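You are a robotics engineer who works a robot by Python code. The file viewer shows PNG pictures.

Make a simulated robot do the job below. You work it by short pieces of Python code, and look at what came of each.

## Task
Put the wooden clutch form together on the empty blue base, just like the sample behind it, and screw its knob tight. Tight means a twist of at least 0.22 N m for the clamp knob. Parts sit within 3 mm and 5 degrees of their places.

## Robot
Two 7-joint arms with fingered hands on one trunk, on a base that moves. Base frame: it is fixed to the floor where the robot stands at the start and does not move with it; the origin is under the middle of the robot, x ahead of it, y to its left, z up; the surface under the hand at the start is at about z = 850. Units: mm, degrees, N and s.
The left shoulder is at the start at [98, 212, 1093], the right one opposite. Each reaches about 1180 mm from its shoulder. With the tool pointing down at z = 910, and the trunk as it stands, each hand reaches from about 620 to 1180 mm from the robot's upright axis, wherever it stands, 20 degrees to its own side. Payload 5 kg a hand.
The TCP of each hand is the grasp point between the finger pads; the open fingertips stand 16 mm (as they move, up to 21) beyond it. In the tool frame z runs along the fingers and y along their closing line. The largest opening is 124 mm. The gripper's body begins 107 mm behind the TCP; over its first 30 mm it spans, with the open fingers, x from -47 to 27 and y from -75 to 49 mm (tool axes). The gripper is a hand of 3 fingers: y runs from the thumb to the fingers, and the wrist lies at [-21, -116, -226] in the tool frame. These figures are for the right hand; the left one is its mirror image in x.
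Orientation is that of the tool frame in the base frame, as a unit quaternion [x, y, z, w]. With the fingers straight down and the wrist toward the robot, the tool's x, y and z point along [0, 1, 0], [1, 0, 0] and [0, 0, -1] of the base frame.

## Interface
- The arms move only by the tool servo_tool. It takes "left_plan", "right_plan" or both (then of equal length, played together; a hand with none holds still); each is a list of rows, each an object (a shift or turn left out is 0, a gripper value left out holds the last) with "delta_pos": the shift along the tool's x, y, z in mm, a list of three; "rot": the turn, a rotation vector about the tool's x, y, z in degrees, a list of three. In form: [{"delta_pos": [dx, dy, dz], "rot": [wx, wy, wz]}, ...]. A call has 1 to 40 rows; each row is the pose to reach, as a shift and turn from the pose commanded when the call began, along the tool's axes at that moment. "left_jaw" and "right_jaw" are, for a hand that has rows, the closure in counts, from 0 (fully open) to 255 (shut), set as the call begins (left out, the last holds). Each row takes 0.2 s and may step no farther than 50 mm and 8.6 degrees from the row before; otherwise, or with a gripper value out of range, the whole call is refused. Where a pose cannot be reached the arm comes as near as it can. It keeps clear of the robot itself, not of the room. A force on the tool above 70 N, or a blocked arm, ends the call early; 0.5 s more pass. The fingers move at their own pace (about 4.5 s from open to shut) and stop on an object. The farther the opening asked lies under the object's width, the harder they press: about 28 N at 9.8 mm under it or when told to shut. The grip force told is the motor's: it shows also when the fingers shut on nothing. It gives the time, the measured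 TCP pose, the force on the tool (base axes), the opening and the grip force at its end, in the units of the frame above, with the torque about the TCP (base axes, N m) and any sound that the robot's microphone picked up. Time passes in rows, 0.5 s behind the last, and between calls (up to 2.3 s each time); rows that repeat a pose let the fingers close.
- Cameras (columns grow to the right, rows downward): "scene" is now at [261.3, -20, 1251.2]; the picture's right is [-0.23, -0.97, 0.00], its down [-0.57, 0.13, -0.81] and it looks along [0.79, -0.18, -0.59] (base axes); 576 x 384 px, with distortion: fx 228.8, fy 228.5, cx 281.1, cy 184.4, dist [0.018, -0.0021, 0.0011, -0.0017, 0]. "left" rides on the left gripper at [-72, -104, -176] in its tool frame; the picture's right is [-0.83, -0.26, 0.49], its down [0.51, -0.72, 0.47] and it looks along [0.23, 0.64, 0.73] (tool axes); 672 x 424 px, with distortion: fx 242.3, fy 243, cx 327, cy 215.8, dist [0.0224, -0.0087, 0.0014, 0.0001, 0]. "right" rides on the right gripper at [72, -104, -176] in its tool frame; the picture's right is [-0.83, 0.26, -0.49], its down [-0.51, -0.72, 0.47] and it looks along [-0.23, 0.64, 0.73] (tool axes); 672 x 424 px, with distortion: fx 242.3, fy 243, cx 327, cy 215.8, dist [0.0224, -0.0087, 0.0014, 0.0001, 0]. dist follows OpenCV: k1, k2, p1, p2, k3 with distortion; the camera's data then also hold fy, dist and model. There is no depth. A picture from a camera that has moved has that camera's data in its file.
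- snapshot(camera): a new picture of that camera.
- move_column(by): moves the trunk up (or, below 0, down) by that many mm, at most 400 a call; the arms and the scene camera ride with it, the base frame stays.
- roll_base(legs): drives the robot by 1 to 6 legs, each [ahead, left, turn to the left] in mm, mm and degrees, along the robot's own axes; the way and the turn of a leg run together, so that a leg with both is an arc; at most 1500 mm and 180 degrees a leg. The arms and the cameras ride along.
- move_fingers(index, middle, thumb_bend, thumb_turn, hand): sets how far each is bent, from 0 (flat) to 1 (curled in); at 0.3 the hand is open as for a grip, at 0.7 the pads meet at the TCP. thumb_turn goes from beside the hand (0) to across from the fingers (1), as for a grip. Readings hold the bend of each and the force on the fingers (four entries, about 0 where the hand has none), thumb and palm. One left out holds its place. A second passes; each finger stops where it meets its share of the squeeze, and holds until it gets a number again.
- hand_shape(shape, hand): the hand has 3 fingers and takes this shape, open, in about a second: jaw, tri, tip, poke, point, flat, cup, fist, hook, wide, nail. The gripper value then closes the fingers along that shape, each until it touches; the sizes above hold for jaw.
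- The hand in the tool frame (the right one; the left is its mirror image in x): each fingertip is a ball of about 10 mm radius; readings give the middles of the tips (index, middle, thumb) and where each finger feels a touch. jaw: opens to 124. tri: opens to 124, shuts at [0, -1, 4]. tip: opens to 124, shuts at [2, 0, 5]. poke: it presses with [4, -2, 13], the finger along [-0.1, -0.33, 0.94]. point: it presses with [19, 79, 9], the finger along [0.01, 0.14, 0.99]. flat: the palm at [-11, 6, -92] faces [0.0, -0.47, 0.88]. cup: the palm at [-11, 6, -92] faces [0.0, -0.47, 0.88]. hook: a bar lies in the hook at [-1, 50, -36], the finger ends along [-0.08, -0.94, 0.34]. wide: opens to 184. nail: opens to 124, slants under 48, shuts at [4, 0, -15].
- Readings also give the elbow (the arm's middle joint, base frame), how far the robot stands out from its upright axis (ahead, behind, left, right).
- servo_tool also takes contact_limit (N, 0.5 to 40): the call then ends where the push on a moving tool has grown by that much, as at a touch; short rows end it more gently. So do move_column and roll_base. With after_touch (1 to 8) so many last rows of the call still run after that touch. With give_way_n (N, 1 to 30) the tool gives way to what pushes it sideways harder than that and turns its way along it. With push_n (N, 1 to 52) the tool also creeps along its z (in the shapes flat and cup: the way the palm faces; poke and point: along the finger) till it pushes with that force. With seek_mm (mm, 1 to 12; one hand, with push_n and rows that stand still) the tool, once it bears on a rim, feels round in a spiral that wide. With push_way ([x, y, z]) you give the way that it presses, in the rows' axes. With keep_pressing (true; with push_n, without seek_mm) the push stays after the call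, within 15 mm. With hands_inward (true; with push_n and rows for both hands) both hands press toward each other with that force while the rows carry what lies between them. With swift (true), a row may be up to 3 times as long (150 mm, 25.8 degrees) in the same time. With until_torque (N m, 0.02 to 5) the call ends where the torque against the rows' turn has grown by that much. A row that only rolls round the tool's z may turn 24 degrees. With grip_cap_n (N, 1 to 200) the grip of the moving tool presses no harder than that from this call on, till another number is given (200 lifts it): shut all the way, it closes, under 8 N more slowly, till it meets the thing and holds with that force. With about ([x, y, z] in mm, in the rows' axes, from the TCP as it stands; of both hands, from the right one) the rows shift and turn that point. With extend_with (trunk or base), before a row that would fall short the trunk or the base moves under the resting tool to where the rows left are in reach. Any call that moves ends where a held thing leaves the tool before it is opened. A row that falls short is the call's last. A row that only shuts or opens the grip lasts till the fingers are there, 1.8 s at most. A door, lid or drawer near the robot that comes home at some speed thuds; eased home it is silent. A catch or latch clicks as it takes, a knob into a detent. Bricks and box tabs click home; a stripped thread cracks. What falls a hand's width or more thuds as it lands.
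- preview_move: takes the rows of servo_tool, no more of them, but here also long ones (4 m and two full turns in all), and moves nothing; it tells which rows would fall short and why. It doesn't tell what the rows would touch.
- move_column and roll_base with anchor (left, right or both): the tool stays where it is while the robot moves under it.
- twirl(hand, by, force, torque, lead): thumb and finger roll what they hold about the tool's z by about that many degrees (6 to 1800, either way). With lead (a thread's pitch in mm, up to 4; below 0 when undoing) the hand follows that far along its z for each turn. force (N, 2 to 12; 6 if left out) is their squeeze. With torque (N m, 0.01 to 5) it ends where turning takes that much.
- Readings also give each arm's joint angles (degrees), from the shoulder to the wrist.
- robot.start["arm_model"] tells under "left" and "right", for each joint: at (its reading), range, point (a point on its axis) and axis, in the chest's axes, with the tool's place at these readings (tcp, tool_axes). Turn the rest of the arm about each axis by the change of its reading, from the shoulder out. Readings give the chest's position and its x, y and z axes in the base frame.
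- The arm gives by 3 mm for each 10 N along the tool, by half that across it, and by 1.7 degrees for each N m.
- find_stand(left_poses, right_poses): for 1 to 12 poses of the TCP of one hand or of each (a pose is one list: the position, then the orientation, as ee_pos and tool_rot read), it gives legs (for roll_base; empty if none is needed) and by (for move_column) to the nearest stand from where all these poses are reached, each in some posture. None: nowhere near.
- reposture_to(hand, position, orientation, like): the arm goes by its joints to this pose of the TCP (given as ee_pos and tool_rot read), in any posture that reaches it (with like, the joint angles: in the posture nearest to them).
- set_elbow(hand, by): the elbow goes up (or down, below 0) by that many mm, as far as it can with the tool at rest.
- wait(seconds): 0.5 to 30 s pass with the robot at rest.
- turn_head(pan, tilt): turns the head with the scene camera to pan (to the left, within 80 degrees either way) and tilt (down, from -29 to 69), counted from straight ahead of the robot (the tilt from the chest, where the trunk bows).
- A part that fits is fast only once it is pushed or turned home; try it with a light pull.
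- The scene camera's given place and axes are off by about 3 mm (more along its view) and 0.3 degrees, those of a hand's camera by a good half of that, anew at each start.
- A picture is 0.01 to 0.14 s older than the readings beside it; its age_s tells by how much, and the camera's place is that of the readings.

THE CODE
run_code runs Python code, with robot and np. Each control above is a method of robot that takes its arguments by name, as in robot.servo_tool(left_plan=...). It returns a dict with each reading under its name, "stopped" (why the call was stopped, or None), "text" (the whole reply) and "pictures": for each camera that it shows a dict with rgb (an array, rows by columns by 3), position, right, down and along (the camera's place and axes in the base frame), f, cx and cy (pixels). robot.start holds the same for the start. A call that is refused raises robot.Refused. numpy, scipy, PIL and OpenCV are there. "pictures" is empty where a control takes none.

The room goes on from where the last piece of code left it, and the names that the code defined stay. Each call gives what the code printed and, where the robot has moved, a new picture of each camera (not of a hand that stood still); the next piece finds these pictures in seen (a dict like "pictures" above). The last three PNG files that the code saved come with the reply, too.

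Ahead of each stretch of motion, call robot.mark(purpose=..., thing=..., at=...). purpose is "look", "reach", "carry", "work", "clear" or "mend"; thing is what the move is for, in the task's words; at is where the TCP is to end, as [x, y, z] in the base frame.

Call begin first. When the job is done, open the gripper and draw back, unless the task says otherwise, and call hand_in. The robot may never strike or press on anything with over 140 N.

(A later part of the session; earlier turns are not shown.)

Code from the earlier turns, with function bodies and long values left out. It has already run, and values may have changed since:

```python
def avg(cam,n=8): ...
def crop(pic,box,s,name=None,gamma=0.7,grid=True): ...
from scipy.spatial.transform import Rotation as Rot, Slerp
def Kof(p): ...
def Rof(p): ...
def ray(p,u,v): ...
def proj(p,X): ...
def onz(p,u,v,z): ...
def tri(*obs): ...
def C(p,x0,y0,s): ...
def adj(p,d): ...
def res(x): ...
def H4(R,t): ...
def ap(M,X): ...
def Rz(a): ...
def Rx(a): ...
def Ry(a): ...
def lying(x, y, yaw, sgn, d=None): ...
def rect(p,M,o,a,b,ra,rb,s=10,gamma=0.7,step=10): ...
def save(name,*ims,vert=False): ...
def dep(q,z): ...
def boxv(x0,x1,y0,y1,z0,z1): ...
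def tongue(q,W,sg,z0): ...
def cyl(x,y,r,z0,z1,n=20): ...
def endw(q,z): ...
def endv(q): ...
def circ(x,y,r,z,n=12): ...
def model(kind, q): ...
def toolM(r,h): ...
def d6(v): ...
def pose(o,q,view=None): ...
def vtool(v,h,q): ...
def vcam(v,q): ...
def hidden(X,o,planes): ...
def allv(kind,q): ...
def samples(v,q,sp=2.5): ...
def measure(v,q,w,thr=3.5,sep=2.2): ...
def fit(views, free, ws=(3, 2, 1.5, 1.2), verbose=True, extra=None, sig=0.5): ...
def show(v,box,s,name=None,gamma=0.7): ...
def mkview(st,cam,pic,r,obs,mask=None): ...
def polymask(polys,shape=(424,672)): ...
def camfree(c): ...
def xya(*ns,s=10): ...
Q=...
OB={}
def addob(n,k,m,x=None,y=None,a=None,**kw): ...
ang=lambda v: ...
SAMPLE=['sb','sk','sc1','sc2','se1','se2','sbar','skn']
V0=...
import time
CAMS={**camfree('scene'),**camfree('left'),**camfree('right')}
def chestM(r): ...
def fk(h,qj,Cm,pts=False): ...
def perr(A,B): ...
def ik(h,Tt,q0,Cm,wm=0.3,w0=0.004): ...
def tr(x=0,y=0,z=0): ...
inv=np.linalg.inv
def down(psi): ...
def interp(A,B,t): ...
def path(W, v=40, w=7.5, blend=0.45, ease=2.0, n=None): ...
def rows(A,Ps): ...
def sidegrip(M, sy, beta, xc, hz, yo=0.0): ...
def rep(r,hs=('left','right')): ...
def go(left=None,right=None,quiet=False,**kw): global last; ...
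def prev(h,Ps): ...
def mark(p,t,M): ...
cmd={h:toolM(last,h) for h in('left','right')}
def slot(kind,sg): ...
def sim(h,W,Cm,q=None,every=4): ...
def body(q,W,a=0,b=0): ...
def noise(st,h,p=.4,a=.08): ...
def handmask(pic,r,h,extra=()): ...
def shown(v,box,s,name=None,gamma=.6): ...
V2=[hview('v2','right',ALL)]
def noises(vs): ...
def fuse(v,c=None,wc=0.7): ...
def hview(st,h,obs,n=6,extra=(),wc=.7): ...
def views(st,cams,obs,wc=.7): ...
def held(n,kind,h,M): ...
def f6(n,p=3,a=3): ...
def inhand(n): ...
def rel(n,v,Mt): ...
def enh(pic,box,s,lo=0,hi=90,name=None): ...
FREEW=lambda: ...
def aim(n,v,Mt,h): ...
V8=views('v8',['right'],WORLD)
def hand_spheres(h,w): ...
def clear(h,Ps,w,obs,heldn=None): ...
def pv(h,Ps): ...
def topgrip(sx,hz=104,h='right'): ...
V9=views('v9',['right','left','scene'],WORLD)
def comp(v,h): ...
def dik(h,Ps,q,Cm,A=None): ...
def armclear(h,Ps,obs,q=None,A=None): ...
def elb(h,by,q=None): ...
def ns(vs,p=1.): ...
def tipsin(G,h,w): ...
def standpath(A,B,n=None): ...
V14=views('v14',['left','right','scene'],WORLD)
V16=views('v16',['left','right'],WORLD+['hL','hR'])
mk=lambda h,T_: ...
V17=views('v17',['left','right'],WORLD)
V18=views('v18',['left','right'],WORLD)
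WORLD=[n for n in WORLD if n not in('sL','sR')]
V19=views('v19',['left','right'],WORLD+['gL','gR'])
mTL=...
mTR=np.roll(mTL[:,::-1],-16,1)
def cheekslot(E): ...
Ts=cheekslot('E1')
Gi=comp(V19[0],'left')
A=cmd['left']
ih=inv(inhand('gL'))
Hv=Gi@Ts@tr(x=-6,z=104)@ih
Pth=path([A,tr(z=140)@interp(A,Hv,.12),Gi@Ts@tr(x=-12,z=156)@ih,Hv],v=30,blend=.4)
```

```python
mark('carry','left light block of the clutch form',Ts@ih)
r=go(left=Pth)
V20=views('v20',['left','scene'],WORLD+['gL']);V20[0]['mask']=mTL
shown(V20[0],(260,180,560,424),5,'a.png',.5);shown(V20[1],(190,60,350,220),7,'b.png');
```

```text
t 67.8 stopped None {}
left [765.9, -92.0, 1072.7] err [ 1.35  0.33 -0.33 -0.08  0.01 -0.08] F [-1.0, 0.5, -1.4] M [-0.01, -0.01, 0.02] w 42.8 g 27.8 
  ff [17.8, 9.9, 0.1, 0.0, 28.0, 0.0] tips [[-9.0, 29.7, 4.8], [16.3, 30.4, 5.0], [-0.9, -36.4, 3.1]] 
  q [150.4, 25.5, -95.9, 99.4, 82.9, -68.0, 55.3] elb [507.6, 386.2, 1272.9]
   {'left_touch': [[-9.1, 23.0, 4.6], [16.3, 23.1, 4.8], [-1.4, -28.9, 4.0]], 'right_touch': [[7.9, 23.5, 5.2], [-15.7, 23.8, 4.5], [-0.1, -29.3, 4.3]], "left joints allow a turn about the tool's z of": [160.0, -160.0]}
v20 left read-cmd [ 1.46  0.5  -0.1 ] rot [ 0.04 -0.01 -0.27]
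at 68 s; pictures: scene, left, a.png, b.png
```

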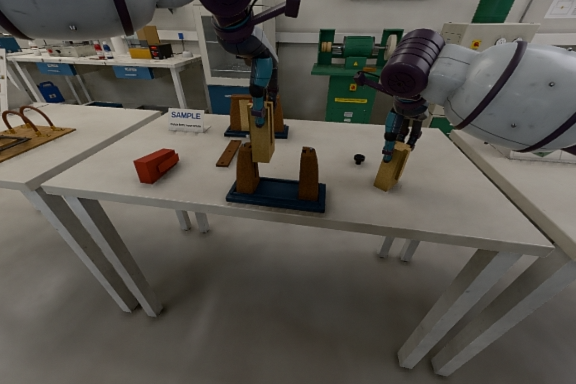

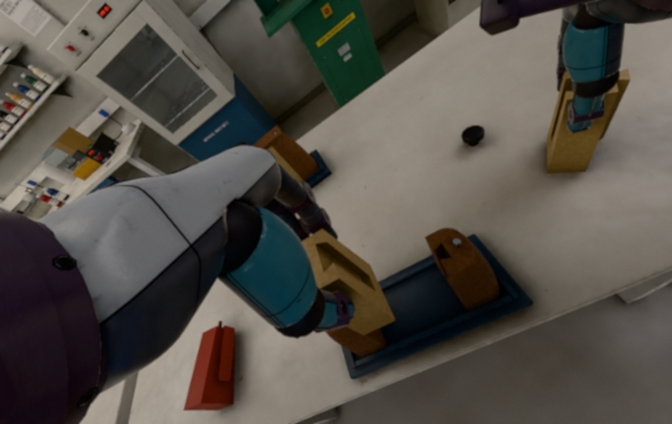

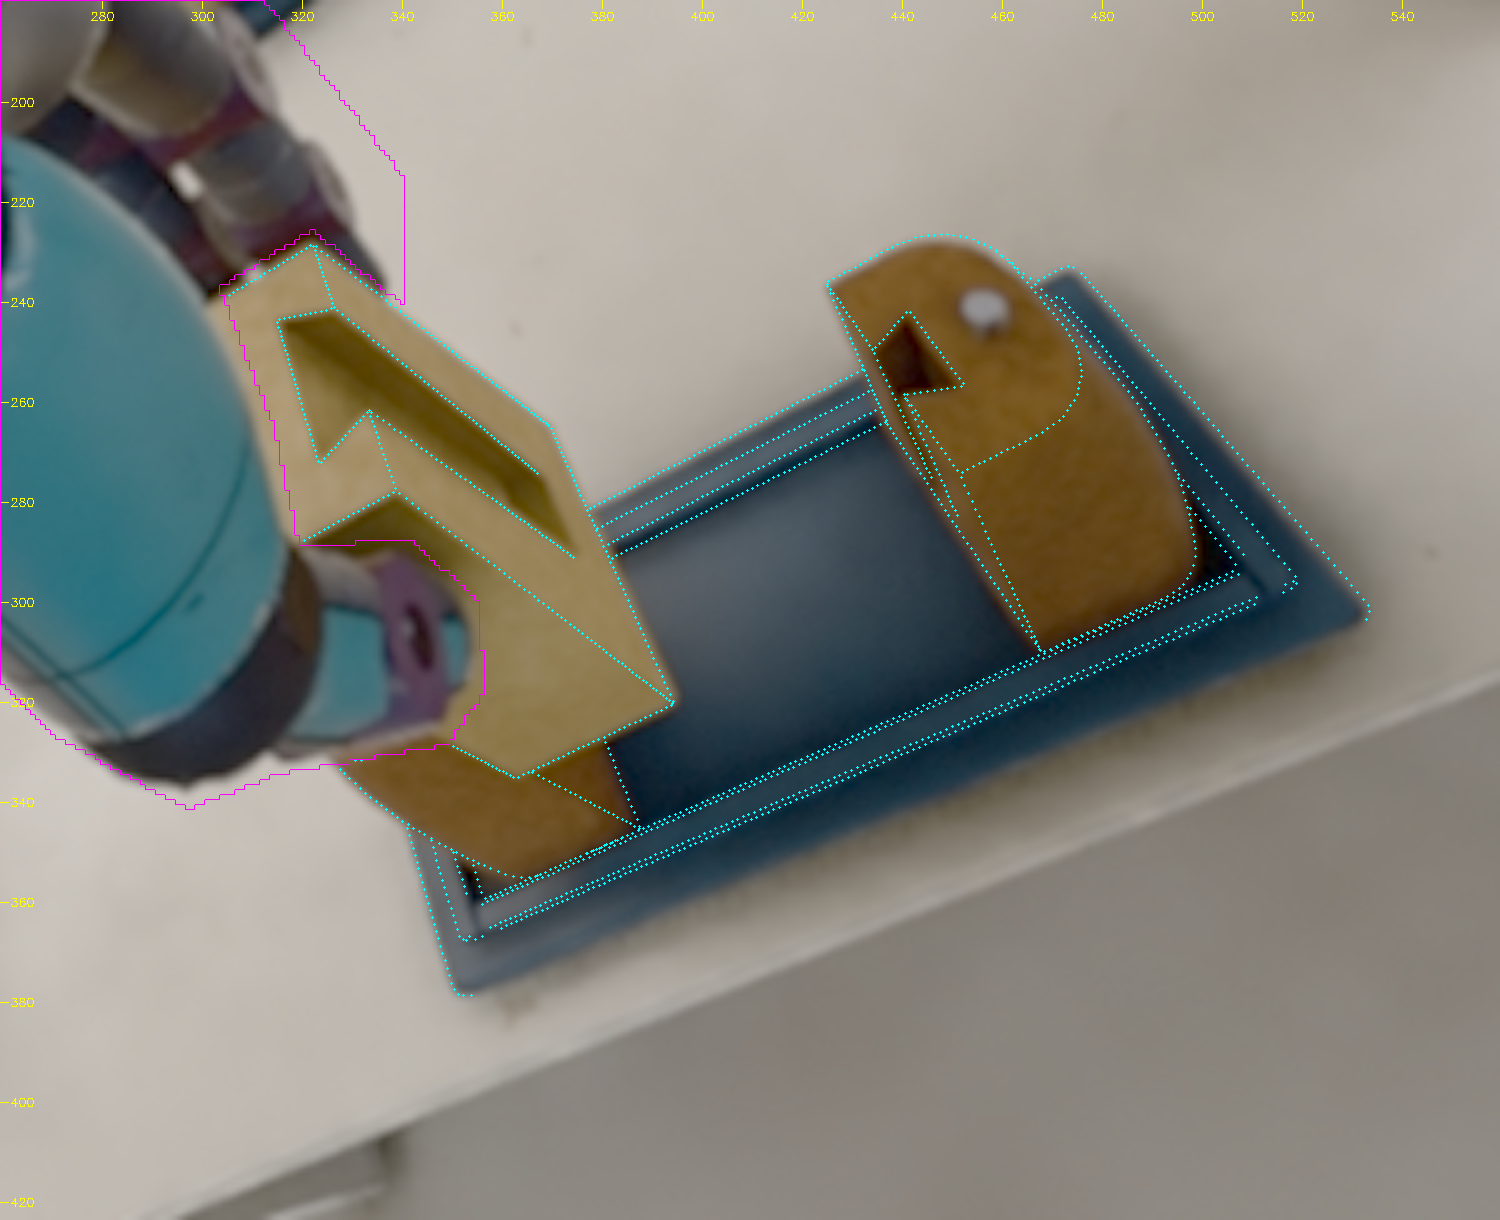

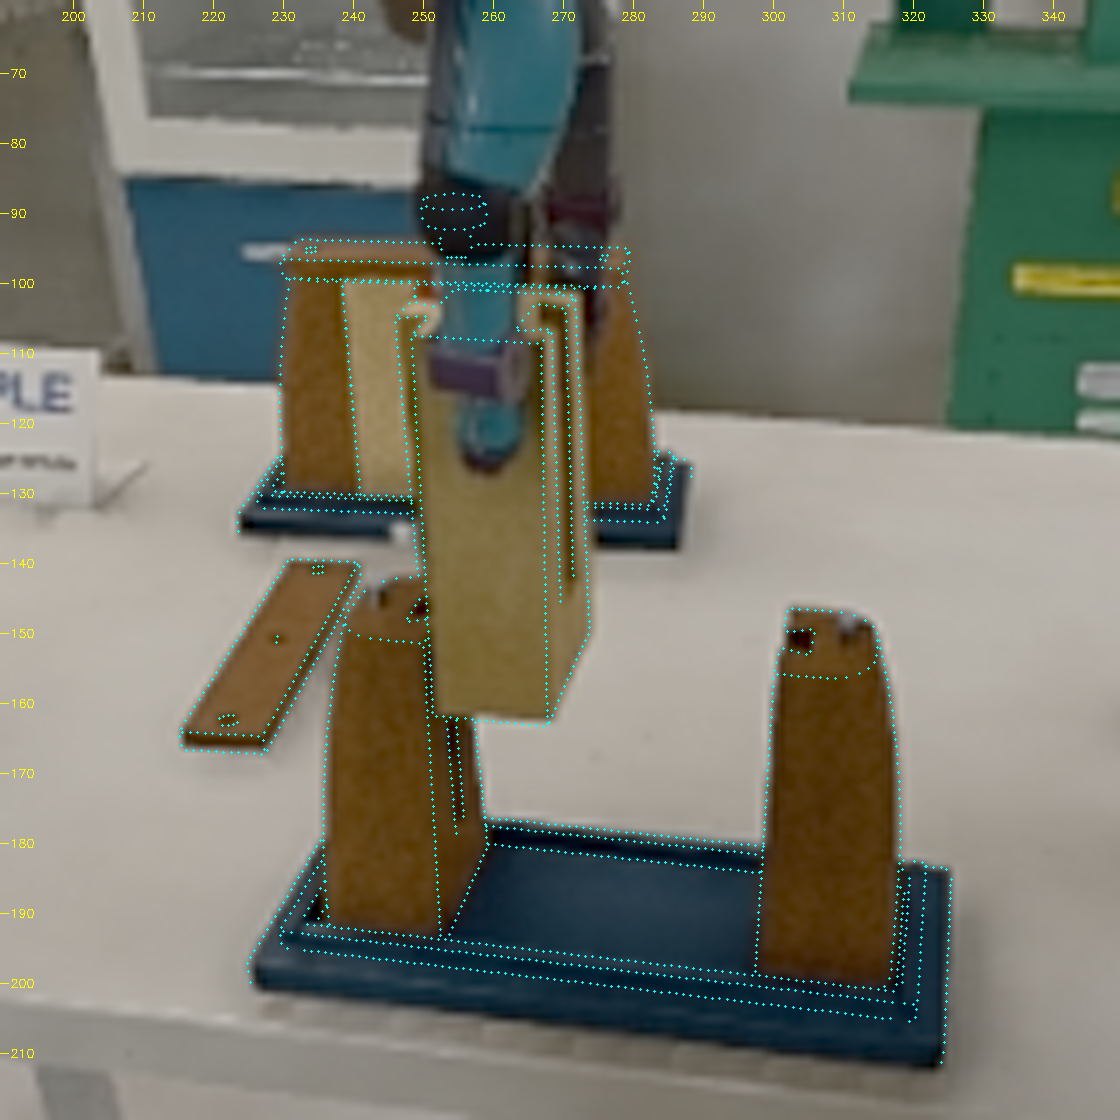

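```python
V20[1]['mask']=polymask([[(246,0),(280,0),(280,110),(273,110),(273,98),(266,98),(266,128),(253,128),(249,100)],[(380,20),(576,20),(576,200),(370,200)],[(0,0),(300,0),(300,45),(0,45)]],(384,576))
V20[0]['skip']=SAMPLE
for v in V16: v['skip']=['hL','hR']
V14[0]['skip']=['cR'];V14[1]['skip']=['sbar']
VS=V0+V2+V8+V9+V14[:1]+V17+V18[:1]+V20
t=time.time()
D2={k:.3 for k in 'We Wet er ert iL iW rw rh pT cw ga gc gd gs pL pW Wk Wc kr kh kh0 kr0'.split()};D2['ep']=.1
CA={k:(0,v[1]*1.3) for k,v in CAMS.items()}
fit(VS,{**D2,**CA,**xya('base','sb','bar','key','sL','sR','cL','cR','eL','eR',s=1),'knob.x':1,'knob.y':1,**xya('E1','E2',s=1),**noises(VS),**f6('gL',1,1.5)},ws=(2,1.2));print(time.time()-t)
print(rel('gL',V20[0],cheekslot('E1')))
```

```text
{'v0s:cL': (53, 0.07), 'v0s:cR': (54, 0.06), 'v0s:key': (57, 0.1), 'v0s:eR': (43, 0.1), 'v0s:eL': (39, 0.14), 'v0s:bar': (15, 0.06), 'v0s:base': (101, 0.12), 'v0s:knob': (7, 0.13), 'v0s:sb': (18, 0.16), 'v0s:sk': (24, 0.06), 'v0s:sc1': (25, 0.07), 'v0s:sc2': (24, 0.08), 'v0s:se1': (20, 0.14), 'v0s:se2': (18, 0.1), 'v0s:sbar': (39, 0.15), 'v0s:skn': (3, 0.19), 'v0r:cL': (83, 0.15), 'v0r:cR': (66, 0.16), 'v0r:key': (16, 0.26), 'v0r:eR': (99, 0.18), 'v0r:bar': (77, 0.08), 'v0r:base': (326, 0.22), 'v0r:knob': (16, 0.13), 'v0r:sb': (18, 0.14), 'v0r:sk': (28, 0.06), 'v0r:sc1': (28, 0.06), 'v0r:sc2': (28, 0.06), 'v0r:se1': (27, 0.1), 'v0r:se2': (24, 0.07), 'v0r:sbar': (39, 0.07), 'v0r:skn': (25, 0.11), 'v0l:cL': (73, 0.08), 'v0l:key': (124, 0.13), 'v0l:eL': (26, 0.32), 'v0l:bar': (78, 0.11), 'v0l:base': (150, 0.17), 'v0l:sb': (45, 0.08), 'v0l:sk': (38, 0.08), 'v0l:sc1': (32, 0.1), 'v0l:sc2': (35, 0.06), 'v0l:se1': (21, 0.1), 'v0l:se2': (32, 0.12), 'v0l:sbar': (29, 0.12), 'v2r:cL': (108, 0.09), 'v2r:cR': (33, 0.07), 'v2r:key': (34, 0.09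), 'v2r:eR': (156, 0.32), 'v2r:eL': (33, 0.1), 'v2r:bar': (111, 0.08), 'v2r:base': (256, 0.16), 'v2r:knob': (10, 0.23), 'v2r:sb': (124, 0.14), 'v2r:sk': (46, 0.08), 'v2r:sc1': (51, 0.06), 'v2r:sc2': (42, 0.08), 'v2r:se1': (50, 0.11), 'v2r:se2': (33, 0.07), 'v2r:sbar': (12, 0.36), 'v8r:cL': (109, 0.1), 'v8r:key': (45, 0.14), 'v8r:eL': (32, 0.14), 'v8r:bar': (2, 0.15), 'v8r:base': (363, 0.11), 'v8r:sb': (40, 0.26), 'v8r:sc1': (28, 0.12), 'v8r:se1': (45, 0.09), 'v8r:sbar': (15, 0.13), 'v8r:skn': (5, 0.18), 'v8r:E1': (130, 0.08), 'v9r:cR': (165, 0.08), 'v9r:base': (45, 0.07), 'v9r:knob': (38, 0.11), 'v9r:sb': (61, 0.31), 'v9r:sk': (43, 0.16), 'v9r:sc1': (42, 0.07), 'v9r:sc2': (23, 0.12), 'v9r:se1': (37, 0.1), 'v9r:sbar': (41, 0.12), 'v9r:skn': (23, 0.26), 'v9l:cL': (89, 0.06), 'v9l:key': (163, 0.1), 'v9l:eL': (159, 0.19), 'v9l:bar': (15, 0.13), 'v9l:base': (26, 0.16), 'v9l:knob': (9, 0.15), 'v9l:sb': (16, 0.31), 'v9l:E1': (36, 0.11), 'v9s:cL': (54, 0.06), 'v9s:cR': (29, 0.08), 'v9s:key': (57, 0.09), 'v9s:eL': (21, 0.14), 'v9s:bar': (15, 0.05), 'v9s:base': (93, 0.11), 'v9s:knob': (17, 0.12), 'v9s:sb': (18, 0.11), 'v9s:sk': (24, 0.06), 'v9s:sc1': (25, 0.07), 'v9s:sc2': (24, 0.07), 'v9s:se1': (20, 0.14), 'v9s:se2': (18, 0.07), 'v9s:sbar': (38, 0.13), 'v9s:skn': (3, 0.21), 'v9s:E1': (52, 0.14), 'v14l:cL': (146, 0.1), 'v14l:key': (179, 0.08), 'v14l:bar': (43, 0.08), 'v14l:base': (120, 0.22), 'v14l:sb': (20, 0.16), 'v14l:sk': (37, 0.1), 'v14l:sc1': (31, 0.17), 'v14l:sc2': (43, 0.09), 'v14l:se1': (15, 0.12), 'v14l:se2': (44, 0.11), 'v14l:sbar': (62, 0.17), 'v14l:skn': (5, 0.19), 'v14l:E1': (38, 0.15), 'v14l:E2': (109, 0.15), 'v17l:bar': (21, 0.06), 'v17l:base': (108, 0.29), 'v17l:knob': (30, 0.16), 'v17l:sb': (40, 0.24), 'v17l:sk': (52, 0.07), 'v17l:sc1': (50, 0.06), 'v17l:sc2': (55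, 0.07), 'v17l:se1': (41, 0.08), 'v17l:se2': (49, 0.07), 'v17l:sbar': (75, 0.12), 'v17l:skn': (9, 0.23), 'v17l:E1': (97, 0.07), 'v17l:E2': (94, 0.07), 'v17l:sL': (158, 0.08), 'v17r:key': (27, 0.13), 'v17r:bar': (70, 0.07), 'v17r:base': (15, 0.1), 'v17r:sb': (36, 0.15), 'v17r:sk': (38, 0.04), 'v17r:sc1': (40, 0.05), 'v17r:sc2': (34, 0.05), 'v17r:se1': (40, 0.06), 'v17r:se2': (31, 0.05), 'v17r:sbar': (23, 0.14), 'v17r:skn': (25, 0.13), 'v17r:E1': (67, 0.1), 'v17r:E2': (38, 0.1), 'v17r:sL': (17, 0.06), 'v17r:sR': (243, 0.08), 'v18l:key': (104, 0.14), 'v18l:base': (114, 0.4), 'v18l:knob': (31, 0.16), 'v18l:E1': (87, 0.08), 'v18l:E2': (102, 0.06), 'v18l:sL': (151, 0.07), 'v20l:key': (96, 0.08), 'v20l:base': (158, 0.1), 'v20l:knob': (30, 0.1), 'v20l:E1': (22, 0.2), 'v20l:E2': (55, 0.11), 'v20l:gL': (169, 0.06), 'v20s:key': (66, 0.08), 'v20s:bar': (15, 0.07), 'v20s:base': (57, 0.12), 'v20s:knob': (16, 0.08), 'v20s:sb': (10, 0.09), 'v20s:sc1': (1, 0.55), 'v20s:sc2': (14, 0.09), 'v20s:se1': (4, 0.43), 'v20s:se2': (18, 0.09), 'v20s:sbar': (15, 0.11), 'v20s:E1': (38, 0.13), 'v20s:E2': (46, 0.16), 'v20s:gL': (19, 0.08)}
We 49.14~0.14; Wet 32.04~0.14; er 16.22~0.25; ert 16.14~0.23; iL 223.03~0.19; iW 72.91~0.13; rw 7.40~0.08; rh 8.04~0.06; pT 15.89~0.06; cw 1.56~0.08; ga 5.59~0.06; gc 10.06~0.09; gd 10.56~0.08; gs 3.97~0.18; pL 259.73~0.17; pW 109.86~0.15; Wk 39.78~0.06; Wc 39.73~0.05; kr 17.37~0.14; kh 27.10~0.14; kh0 17.07~0.17; kr0 8.54~0.17; ep 2.14~0.05; scene.0 -2.90~0.68; scene.1 1.91~0.57; scene.2 3.80~0.56; scene.3 -0.16~0.07; scene.4 -0.15~0.07; scene.5 -0.17~0.06; left.0 0.42~0.31; left.1 -0.39~0.31; left.2 -3.30~0.32; left.3 -0.09~0.04; left.4 0.17~0.04; left.5 0.14~0.05; right.0 -0.53~0.37; right.1 -0.41~0.37; right.2 -1.95~0.36; right.3 -0.00~0.05; right.4 0.02~0.05; right.5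 0.13~0.05; left.b 0.52~0.03; right.b 0.09~0.02; scene.b 0.09~0.04; base.x 750.10~0.21; base.y -118.94~0.21; base.a -113.18~0.04; sb.x 1182.13~0.25; sb.y -125.50~0.29; sb.a -107.68~0.06; bar.x 1020.60~0.25; bar.y -1.48~0.25; bar.a -18.50~0.09; key.x 891.30~0.26; key.y 244.04~0.24; key.a -25.93~0.05; sL.x 887.42~0.24; sL.y 100.79~0.26; sL.a 361.72~0.13; sR.x 728.74~0.36; sR.y -441.08~0.47; sR.a 208.30~0.15; cL.x 986.38~0.23; cL.y 90.93~0.26; cL.a 150.03~0.09; cR.x 754.81~0.38; cR.y -542.60~0.29; cR.a 118.27~0.11; eL.x 1103.11~0.33; eL.y 337.33~0.35; eL.a 165.75~0.11; eR.x 688.10~0.28; eR.y -325.29~0.29; eR.a -31.15~0.17; knob.x 853.69~0.33; knob.y -418.43~0.31; E1.x 0.19~0.14; E1.y -0.27~0.09; E1.a 0.25~0.13; E2.x -0.47~0.16; E2.y 0.02~0.11; E2.a 0.44~0.19; v0.s0 -0.04~0.51; v0.s1 -0.07~0.49; v0.s2 -0.04~0.45; v0.s3 -0.01~0.06; v0.s4 -0.00~0.06; v0.s5 -0.01~0.06; v0.r0 -0.16~0.36; v0.r1 0.64~0.33; v0.r2 -0.66~0.41; v0.r3 -0.05~0.05; v0.r4 0.08~0.05; v0.r5 -0.04~0.05; v0.l0 0.17~0.35; v0.l1 -0.17~0.36; v0.l2 0.37~0.35; v0.l3 0.02~0.06; v0.l4 0.04~0.06; v0.l5 -0.01~0.04; v2.r0 -0.26~0.30; v2.r1 -0.85~0.29; v2.r2 0.50~0.35; v2.r3 0.03~0.05; v2.r4 -0.01~0.05; v2.r5 0.06~0.05; v8.r0 -0.05~0.30; v8.r1 0.22~0.34; v8.r2 0.83~0.35; v8.r3 -0.04~0.05; v8.r4 -0.09~0.05; v8.r5 -0.06~0.05; v9.r0 0.32~0.29; v9.r1 0.51~0.30; v9.r2 -0.89~0.38; v9.r3 -0.02~0.05; v9.r4 0.05~0.06; v9.r5 0.04~0.05; v9.l0 -0.01~0.28; v9.l1 -0.44~0.34; v9.l2 -0.16~0.36; v9.l3 -0.01~0.06; v9.l4 -0.03~0.06; v9.l5 -0.00~0.05; v9.s0 -0.09~0.50; v9.s1 0.03~0.49; v9.s2 0.11~0.46; v9.s3 -0.00~0.06; v9.s4 -0.00~0.06; v9.s5 -0.01~0.06; v14.l0 0.40~0.30; v14.l1 -0.87~0.31; v14.l2 -1.12~0.29; v14.l3 -0.01~0.05; v14.l4 0.04~0.05; v14.l5 -0.02~0.04; v17.l0 0.04~0.27; v17.l1 0.65~0.30; v17.l2 1.19~0.31; v17.l3 -0.02~0.05; v17.l4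 0.02~0.05; v17.l5 0.05~0.04; v17.r0 0.25~0.32; v17.r1 -0.56~0.32; v17.r2 0.15~0.42; v17.r3 0.07~0.06; v17.r4 -0.02~0.05; v17.r5 0.03~0.05; v18.l0 -0.27~0.30; v18.l1 0.71~0.28; v18.l2 -0.52~0.28; v18.l3 0.03~0.05; v18.l4 -0.04~0.06; v18.l5 0.09~0.05; v20.l0 -0.50~0.32; v20.l1 0.07~0.32; v20.l2 -0.02~0.31; v20.l3 0.03~0.06; v20.l4 -0.04~0.05; v20.l5 -0.08~0.05; v20.s0 -0.02~0.50; v20.s1 0.14~0.51; v20.s2 -0.02~0.49; v20.s3 -0.01~0.06; v20.s4 -0.01~0.06; v20.s5 0.00~0.06; gL.0 -0.29~0.30; gL.1 -1.09~0.36; gL.2 -0.41~0.47; gL.3 -0.08~0.11; gL.4 -0.34~0.09; gL.5 -0.22~0.17
39.633381843566895
[ -6.37  -0.74 103.72  -0.05   0.31  -0.04]
at 68 s; pictures: none, as the robot has not moved
```

```python
Ts=cheekslot('E1');a=lambda x,z,n='gL',v=V20[0],h='left':aim(n,v,Ts@tr(x=x,z=z),h)
Pth=[a(-3.5,103),a(-1,101.5),a(-.1,99.5)]+[a(0,z) for z in[97,94.5,92,89.5,87,84,80]+list(range(75,5,-5))+[6,3,1]]
mark('work','left light block: slide its tongue down the groove',Pth[-1])
r=go(left=Pth,contact_limit=5)
V21=views('v21',['left','scene'],WORLD+['gL']);V21[0]['mask']=mTL;V21[0]['skip']=SAMPLE
fit(V21[:1],{**f6('gL',.5,1.5),**ns(V21[:1])},verbose=False);print(rel('gL',V21[0],Ts))
shown(V21[0],(260,130,600,424),4,'a.png',.5);shown(V21[1],(200,100,350,220),7,'b.png');
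```

```text
t 73.4 stopped None {}
left [767.7, -89.0, 970.6] err [ 1.47 -2.27  0.31 -0.14  0.12  0.13] F [0.7, -0.8, -1.9] M [-0.02, -0.04, -0.01] w 42.4 g 27.2 
  ff [17.6, 9.7, 0.0, 0.0, 27.4, 0.1] tips [[-8.0, 29.9, 5.5], [16.3, 30.4, 5.0], [-1.2, -37.6, 3.9]] 
  q [145.1, 26.3, -101.1, 103.6, 74.1, -62.9, 61.3] elb [519.3, 393.3, 1231.2]
   {'left_touch': [[-8.4, 23.1, 5.0], [16.1, 23.5, 5.1], [-1.1, -29.1, 4.4]], 'right_touch': [[8.4, 24.1, 4.8], [-16.5, 24.6, 5.5], [-0.2, -29.7, 4.3]], "left joints allow a turn about the tool's z of": [200.0, -150.0]}
v21 left read-cmd [ 1.71 -1.61  0.4 ] rot [ 0.04 -0.07  0.02]
[-0.23 -0.58  1.38 -0.05 -0.01  0.35]
at 73 s; pictures: scene, left, a.png, b.png
```

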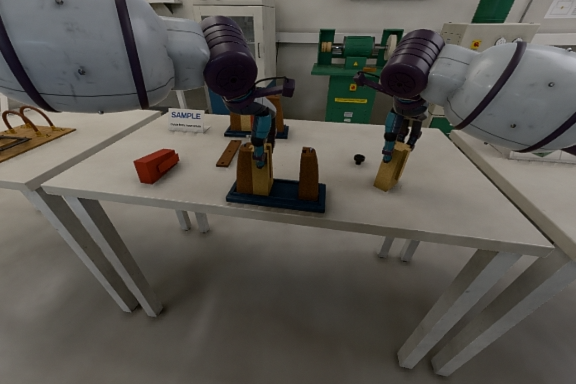

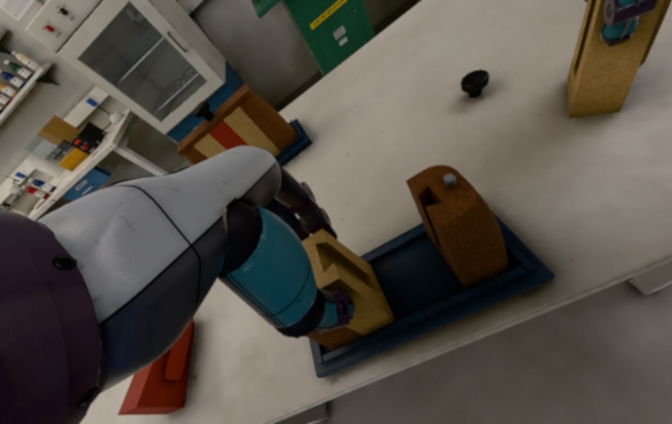

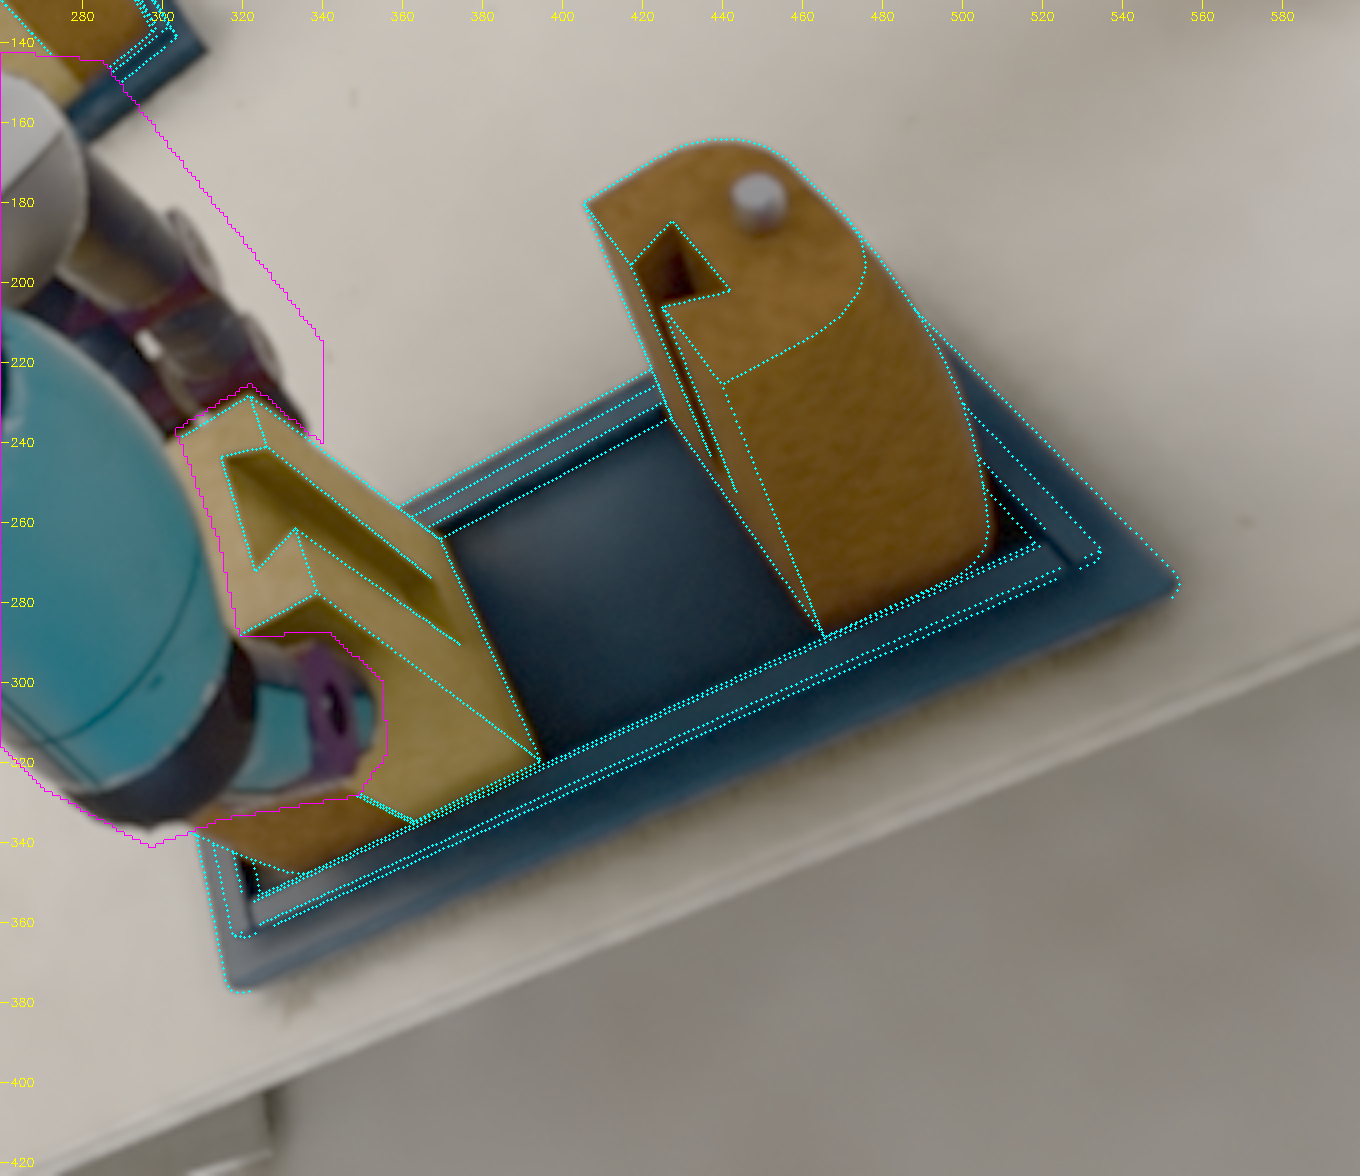

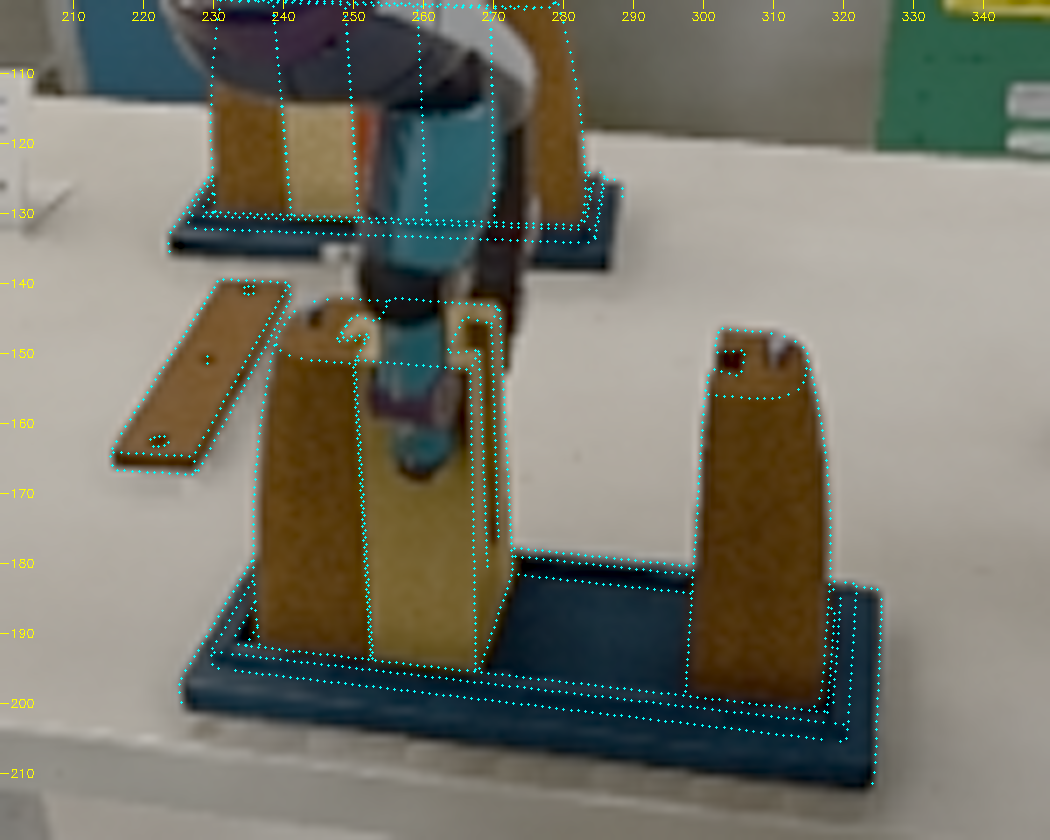

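```python
A=cmd['left'];r=go(left=[tr(z=-1.8)@A,tr(z=-3.6)@A,tr(z=-3.6)@A])
print(r['text'][-300:])
if r['left_wrist_force'][2]>0.5:
    mark('clear','left light block of the clutch form',tr(z=70)@A)
    r=go(left=[cmd['left']],left_jaw=80)
```

```text
t 74.1 stopped None {}
left [766.9, -89.1, 969.6] err [ 0.67 -2.37  2.91 -0.23  0.06  0.13] F [1.5, -0.9, 4.1] M [0.01, 0.08, -0.03] w 42.2 g 27.6 
  ff [17.9, 10.6, 0.1, 0.1, 27.3, 0.0] tips [[-7.4, 29.6, 4.8], [16.3, 30.4, 5.0], [-0.3, -36.7, 4.5]] 
  q [144.9, 26.3, -101.1, 103.7, 74.0, -62.9, 61.4] elb [520.4, 390.0, 1232.4]
   {'left_touch': [[-7.1, 23.6, 5.4], [14.7, 22.6, 5.2], [0.6, -28.5, 4.2]], 'right_touch': [[8.8, 24.0, 5.2], [-16.4, 23.8, 4.9], [0.2, -29.5, 3.8]], "left joints allow a turn about the tool's z of": [200.0, -150.0]}
he tool's z of: [200.0, -150.0]
trunk travel left (down, up): [-281.0, 282.0]
robot x, y, heading: [-0.7, -0.2, 0.2]
stands out: [848.0, 296.0, 470.0, 718.0]
chest position: [81.8, 0.7, 1104.7]
chest axes: [[0.8109, 0.0, -0.5852], [0.0, 1.0, 0.0], [0.5852, 0.0, 0.8109]]
head pan, tilt: [-13.2, 36.0]
t 76.3 stopped None {}
left [766.9, -89.1, 969.9] err [ 0.67 -2.37  3.21 -0.14  0.12  0.13] F [0.4, -0.4, 0.3] M [0.01, 0.0, 0.05] w 83.2 g 0.0 
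  ff [0.1, 0.0, 0.0, 0.0, 0.0, 0.1] tips [[-9.0, 51.7, 4.5], [16.2, 52.5, 5.5], [0.4, -53.0, 3.7]] 
  q [144.9, 26.3, -101.0, 103.7, 74.0, -63.0, 61.3] elb [520.4, 390.0, 1232.4]
   {'left_mean force': [0.37, -0.15, -0.01], 'right_mean force': [-0.33, 0.15, 0.14], 'right_touch': [[8.7, 23.4, 4.6], [-16.1, 23.7, 5.3], [-0.2, -28.3, 3.7]], "left joints allow a turn about the tool's z of": [200.0, -150.0]}
at 76 s; pictures: scene, left
```

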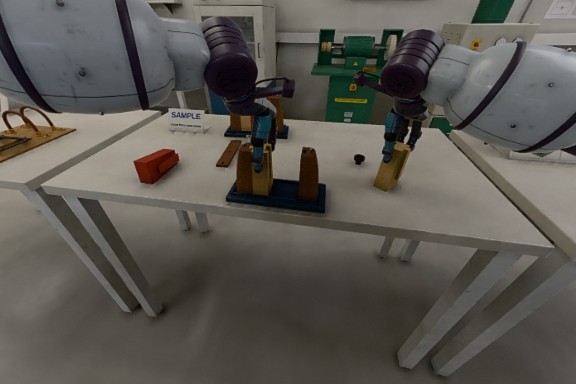

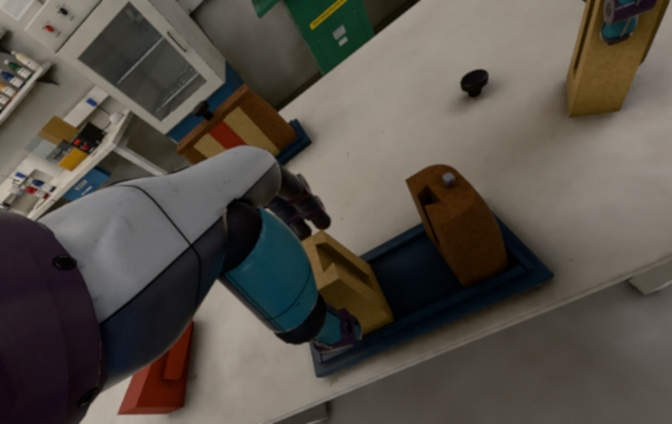

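```python
addob('C1','cheek','on',p='base',a0=180,f=lambda q:[-(q['Wk']/2+q['Wc']/2+q['gap']),0,q['pT']],x=0.3,y=0,a=0.3);WORLD.append('C1')
V22=views('v22',['left'],WORLD,wc=0);V22[0]['skip']=SAMPLE
fit(V22,{**xya('C1',s=2),**xya('E1','E2',s=.4),**ns(V22)});print(comp(V22[0],'left')[:3,3])
Mk=pose(OB['key'],Q);print(Mk[:3,:3])
Gk=sidegrip(Mk,-1,62,0,60)@tr(x=-2.5,y=2.2,z=-4.3);print(tipsin(Gk,'left',59))
A=cmd['left'];preK=tr(z=15)@Mk@Gk@tr(z=-70);up=tr(z=75)@A
PL=path([A,up,tr(z=45)@interp(up,preK,.6),preK],v=32,blend=.35);clear('left',PL,83,WORLD);q=armclear('left',PL+[Mk@Gk],WORLD)
stK=H4(Rz(Q['key.a']-90),[900,150,850]);held('hK','key','left',inv(Gk))
more=standpath(Mk@Gk,stK@Gk)+[stK@Gk];armclear('left',more,[n for n in WORLD if n!='key'],q,Mk@Gk);pv('left',PL+[Mk@Gk]+more)
Ts=cheekslot('E2');A=cmd['right'];ih=inv(inhand('gR'));Hv=Ts@tr(x=-6,z=104)@ih
PR=path([A,tr(z=150)@interp(A,Hv,.15),Ts@tr(x=-12,z=156)@ih,Hv],v=30,blend=.4)
clear('right',PR[:-3],53,WORLD,'gR');armclear('right',PR,WORLD);pv('right',PR+[Ts@ih])
n=max(len(PL),len(PR));SL,SR=hand_spheres('left',83),hand_spheres('right',53)
print([round((np.linalg.norm(ap(PL[min(i,len(PL)-1)],SL[:,:3])[:,None]-ap(PR[min(i,len(PR)-1)],SR[:,:3])[None],axis=2)-SL[:,3:]-SR[:,3]).min()) for i in range(n)])
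```

```text
v22 left read-cmd [ 1.47 -1.57  3.56] rot [0.01 0.06 0.04]
{'v22l:key': (79, 0.11), 'v22l:base': (139, 0.09), 'v22l:knob': (38, 0.15), 'v22l:E2': (171, 0.13), 'v22l:C1': (136, 0.06)}
C1.x 0.49~0.16; C1.y -0.08~0.19; C1.a 1.13~0.16; E1.x 0.19~0.40; E1.y -0.27~0.40; E1.a 0.25~0.40; E2.x -0.44~0.11; E2.y -0.20~0.18; E2.a 0.47~0.19; v22.l0 0.00~0.13; v22.l1 -1.42~0.12; v22.l2 0.66~0.13; v22.l3 -0.02~0.05; v22.l4 -0.05~0.03; v22.l5 -0.03~0.02
[-0.16  1.02 -2.9 ]
[[-0.44 -0.08  0.9 ]
 [-0.9   0.04 -0.44]
 [ 0.   -1.   -0.09]]
[[-40.2    5.37  69.04]
 [-40.2   -5.11  48.9 ]
 [ 38.8    0.41  62.27]]
left 17 {'key': (32.4, 'row', 16, 's', 0), 'E1': (13.9, 'row', 0, 's', 16), 'C1': (14.0, 'row', 0, 's', 16), 'table': 86.7}
 arm {} lowest 1108 q [ -66.  -23. -147.    2. -164. -115.  172.] margin [0. 0. 0. 0. 0. 0. 0.] elb [-319.    8. 1211.]
 arm {} lowest 229 q [ -66.  -23. -147.    2. -164. -115.  172.] margin [0. 0. 0. 0. 0. 0. 0.] elb [-319.    8. 1211.]
left hand would fall short: row 16, 17, 18 (row 16: the arm is stretched; short by 14.0 mm and 3.0 degrees; another posture of the arm reaches the last pose; with extend_with the robot looks for a place from which the rows are in reach)
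right 15 {'E2': (21.6, 'row', 11, 's', 123), 'C1': (39.0, 'row', 14, 's', 99), 'table': 2.6}
 arm {} lowest 1018 q [ 136.   43.  -77.  113.   66. -106.   84.] margin [30. 65. 70. 31. 95.  0. 76.] elb [ 466. -510. 1167.]
right hand would fall short: row 19 (row 19: the arm would meet the other arm; short by 98.0 mm and 0.0 degrees; the last pose is in reach with the trunk moved by -100.0 mm; with extend_with the robot looks for a place from which the rows are in reach)
[160, 155, 149, 145, 138, 128, 123, 124, 121, 120, 133, 157, 190, 206, 217, 237, 249, 249]
at 76 s; pictures: scene
```

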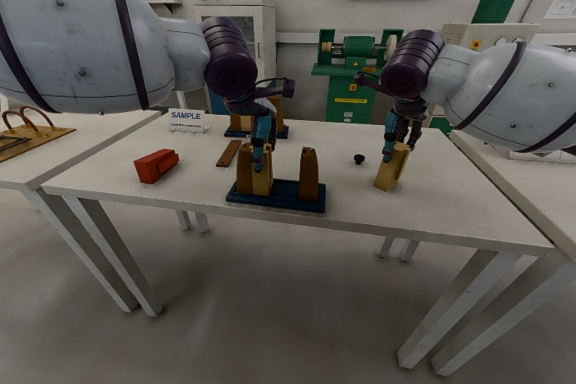

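```python
cmd['left']=tr(0,-.7,2.5)@cmd['left']
A=cmd['left'];up=tr(z=75)@A
for beta,z in((66,55),(70,52)):
    Gk=sidegrip(Mk,-1,beta,0,z+3)@tr(x=-2.5,y=2.2,z=-4.3);print(tipsin(Gk,'left',59))
    preK=tr(-14,7,62)@Mk@Gk
    PL=path([A,up,tr(z=45)@interp(up,preK,.6),preK],v=32,blend=.35);clear('left',PL,83,WORLD);q=armclear('left',PL+[Mk@Gk],WORLD)
    held('hK','key','left',inv(Gk))
    more=standpath(Mk@Gk,stK@Gk)+[stK@Gk];armclear('left',more,[n for n in WORLD if n!='key'],q,Mk@Gk);pv('left',PL+[Mk@Gk]+more)
```

```text
[[-40.2    4.73  67.39]
 [-40.2   -4.32  46.57]
 [ 38.8    0.26  60.29]]
left 17 {'key': (18.0, 'row', 15, 's', 0), 'E1': (14.2, 'row', 0, 's', 16), 'C1': (14.0, 'row', 0, 's', 16), 'table': 75.9}
 arm {} lowest 1032 q [ 135.    7. -122.   39.   82. -105.   79.] margin [17. 30. 25. 37. 81.  7. 92.] elb [ 573.  241. 1154.]
 arm {} lowest 926 q [ 124.   46. -101.  112.   11.  -78.  172.] margin [21. 31. 25. 31. 81. 11.  0.] elb [ 457.  530. 1073.]
every row is in reach
[[-40.2    4.06  64.7 ]
 [-40.2   -3.51  43.3 ]
 [ 38.8    0.09  57.31]]
left 17 {'key': (18.5, 'row', 15, 's', 0), 'E1': (14.2, 'row', 0, 's', 16), 'C1': (14.0, 'row', 0, 's', 16), 'table': 76.8}
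 arm {} lowest 1038 q [ 137.   11. -121.   46.   82. -103.   85.] margin [17. 34. 26. 41. 81.  9. 87.] elb [ 568.  271. 1169.]
 arm {} lowest 908 q [117.  46. -95. 113.   4. -78. 172.] margin [22. 35. 27. 31. 82. 13.  0.] elb [ 449.  534. 1035.]
every row is in reach
at 76 s; pictures: scene
```

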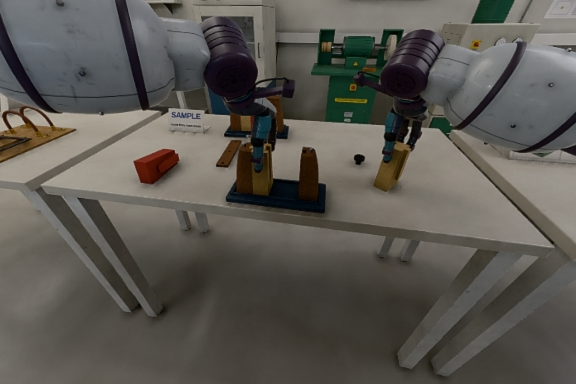

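```python
Gk=sidegrip(Mk,-1,66,0,60)@tr(x=-2.5,y=2.2,z=-4.3);held('hK','key','left',inv(Gk));preK=tr(-14,7,62)@Mk@Gk
PL=path([A,up,tr(z=45)@interp(up,preK,.6),preK],v=32,blend=.35)
B=cmd['right'];PR=path([B,tr(z=150)@interp(B,Hv,.15),Ts@tr(x=-12,z=156)@ih,Hv],v=30,blend=.4,n=19)
PL+= [PL[-1]]*(19-len(PL))
tx=robot.preview_move(left_plan=rows(cmd['left'],PL),right_plan=rows(cmd['right'],PR))['text'];print(tx[:300])
if tx.startswith('every row'):
    mark('carry','right light block of the clutch form',Ts@ih)
    r=go(left=PL,right=PR)
    V23=views('v23',['right','left','scene'],WORLD+['gR']);V23[0]['mask']=mTR
    shown(V23[0],(90,130,420,424),4,'a.png',.5);shown(V23[2],(200,60,360,220),7,'b.png');shown(V23[1],(200,100,560,424),3,'c.png');
```

```text
every row is in reach
left fingertips at the last pose, as now bent (base frame): [[963.0, 270.0, 933.0], [943.0, 279.0, 945.0], [911.0, 178.0, 938.0]]
right fingertips at the last pose, as now bent (base frame): [[773.0, -148.0, 1067.0], [763.0, -172.0, 1067.0], [707.0, -131.0, 1069.0]]
t 80.5 stopped None {}
left [935.3, 226.5, 941.3] err [-0.55  1.48 -2.88  0.16  0.05 -0.25] F [-0.1, -0.2, -0.1] M [0.01, 0.0, -0.01] w 83.2 g 0.2 
  ff [0.0, 0.1, 0.1, 0.0, 0.0, 0.1] tips [[-9.0, 51.7, 4.5], [16.2, 52.5, 5.5], [0.4, -53.0, 3.7]] 
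  q [140.3, 9.9, -120.5, 44.4, 82.0, -108.0, 78.9] elb [560.3, 264.4, 1194.5]
right [740.1, -143.1, 1071.6] err [ 0.08  1.88 -0.26 -0.04 -0.16  0.06] F [0.1, -0.7, -2.1] M [0.01, 0.01, 0.0] w 42.0 g 27.9 
  ff [17.2, 9.1, 0.1, 0.1, 26.4, 0.0] tips [[9.0, 30.9, 5.6], [-15.7, 31.2, 4.2], [0.0, -36.4, 3.8]] 
  q [142.6, 43.5, -84.7, 112.3, 69.9, -100.9, 86.3] elb [449.9, -513.8, 1201.4]
   {'right_touch': [[9.2, 24.3, 5.9], [-16.3, 23.6, 5.3], [0.7, -30.0, 3.9]], "left joints allow a turn about the tool's z of": [120.0, -20.0], "right joints allow a turn about the tool's z of": [110.0, -230.0]}
v23 right read-cmd [ 0.3   2.31 -0.68] rot [-0.06 -0.03 -0.06]
v23 left read-cmd [-0.    1.5  -3.51] rot [ 0.18  0.05 -0.24]
at 81 s; pictures: scene, right, left, a.png, b.png, c.png
```

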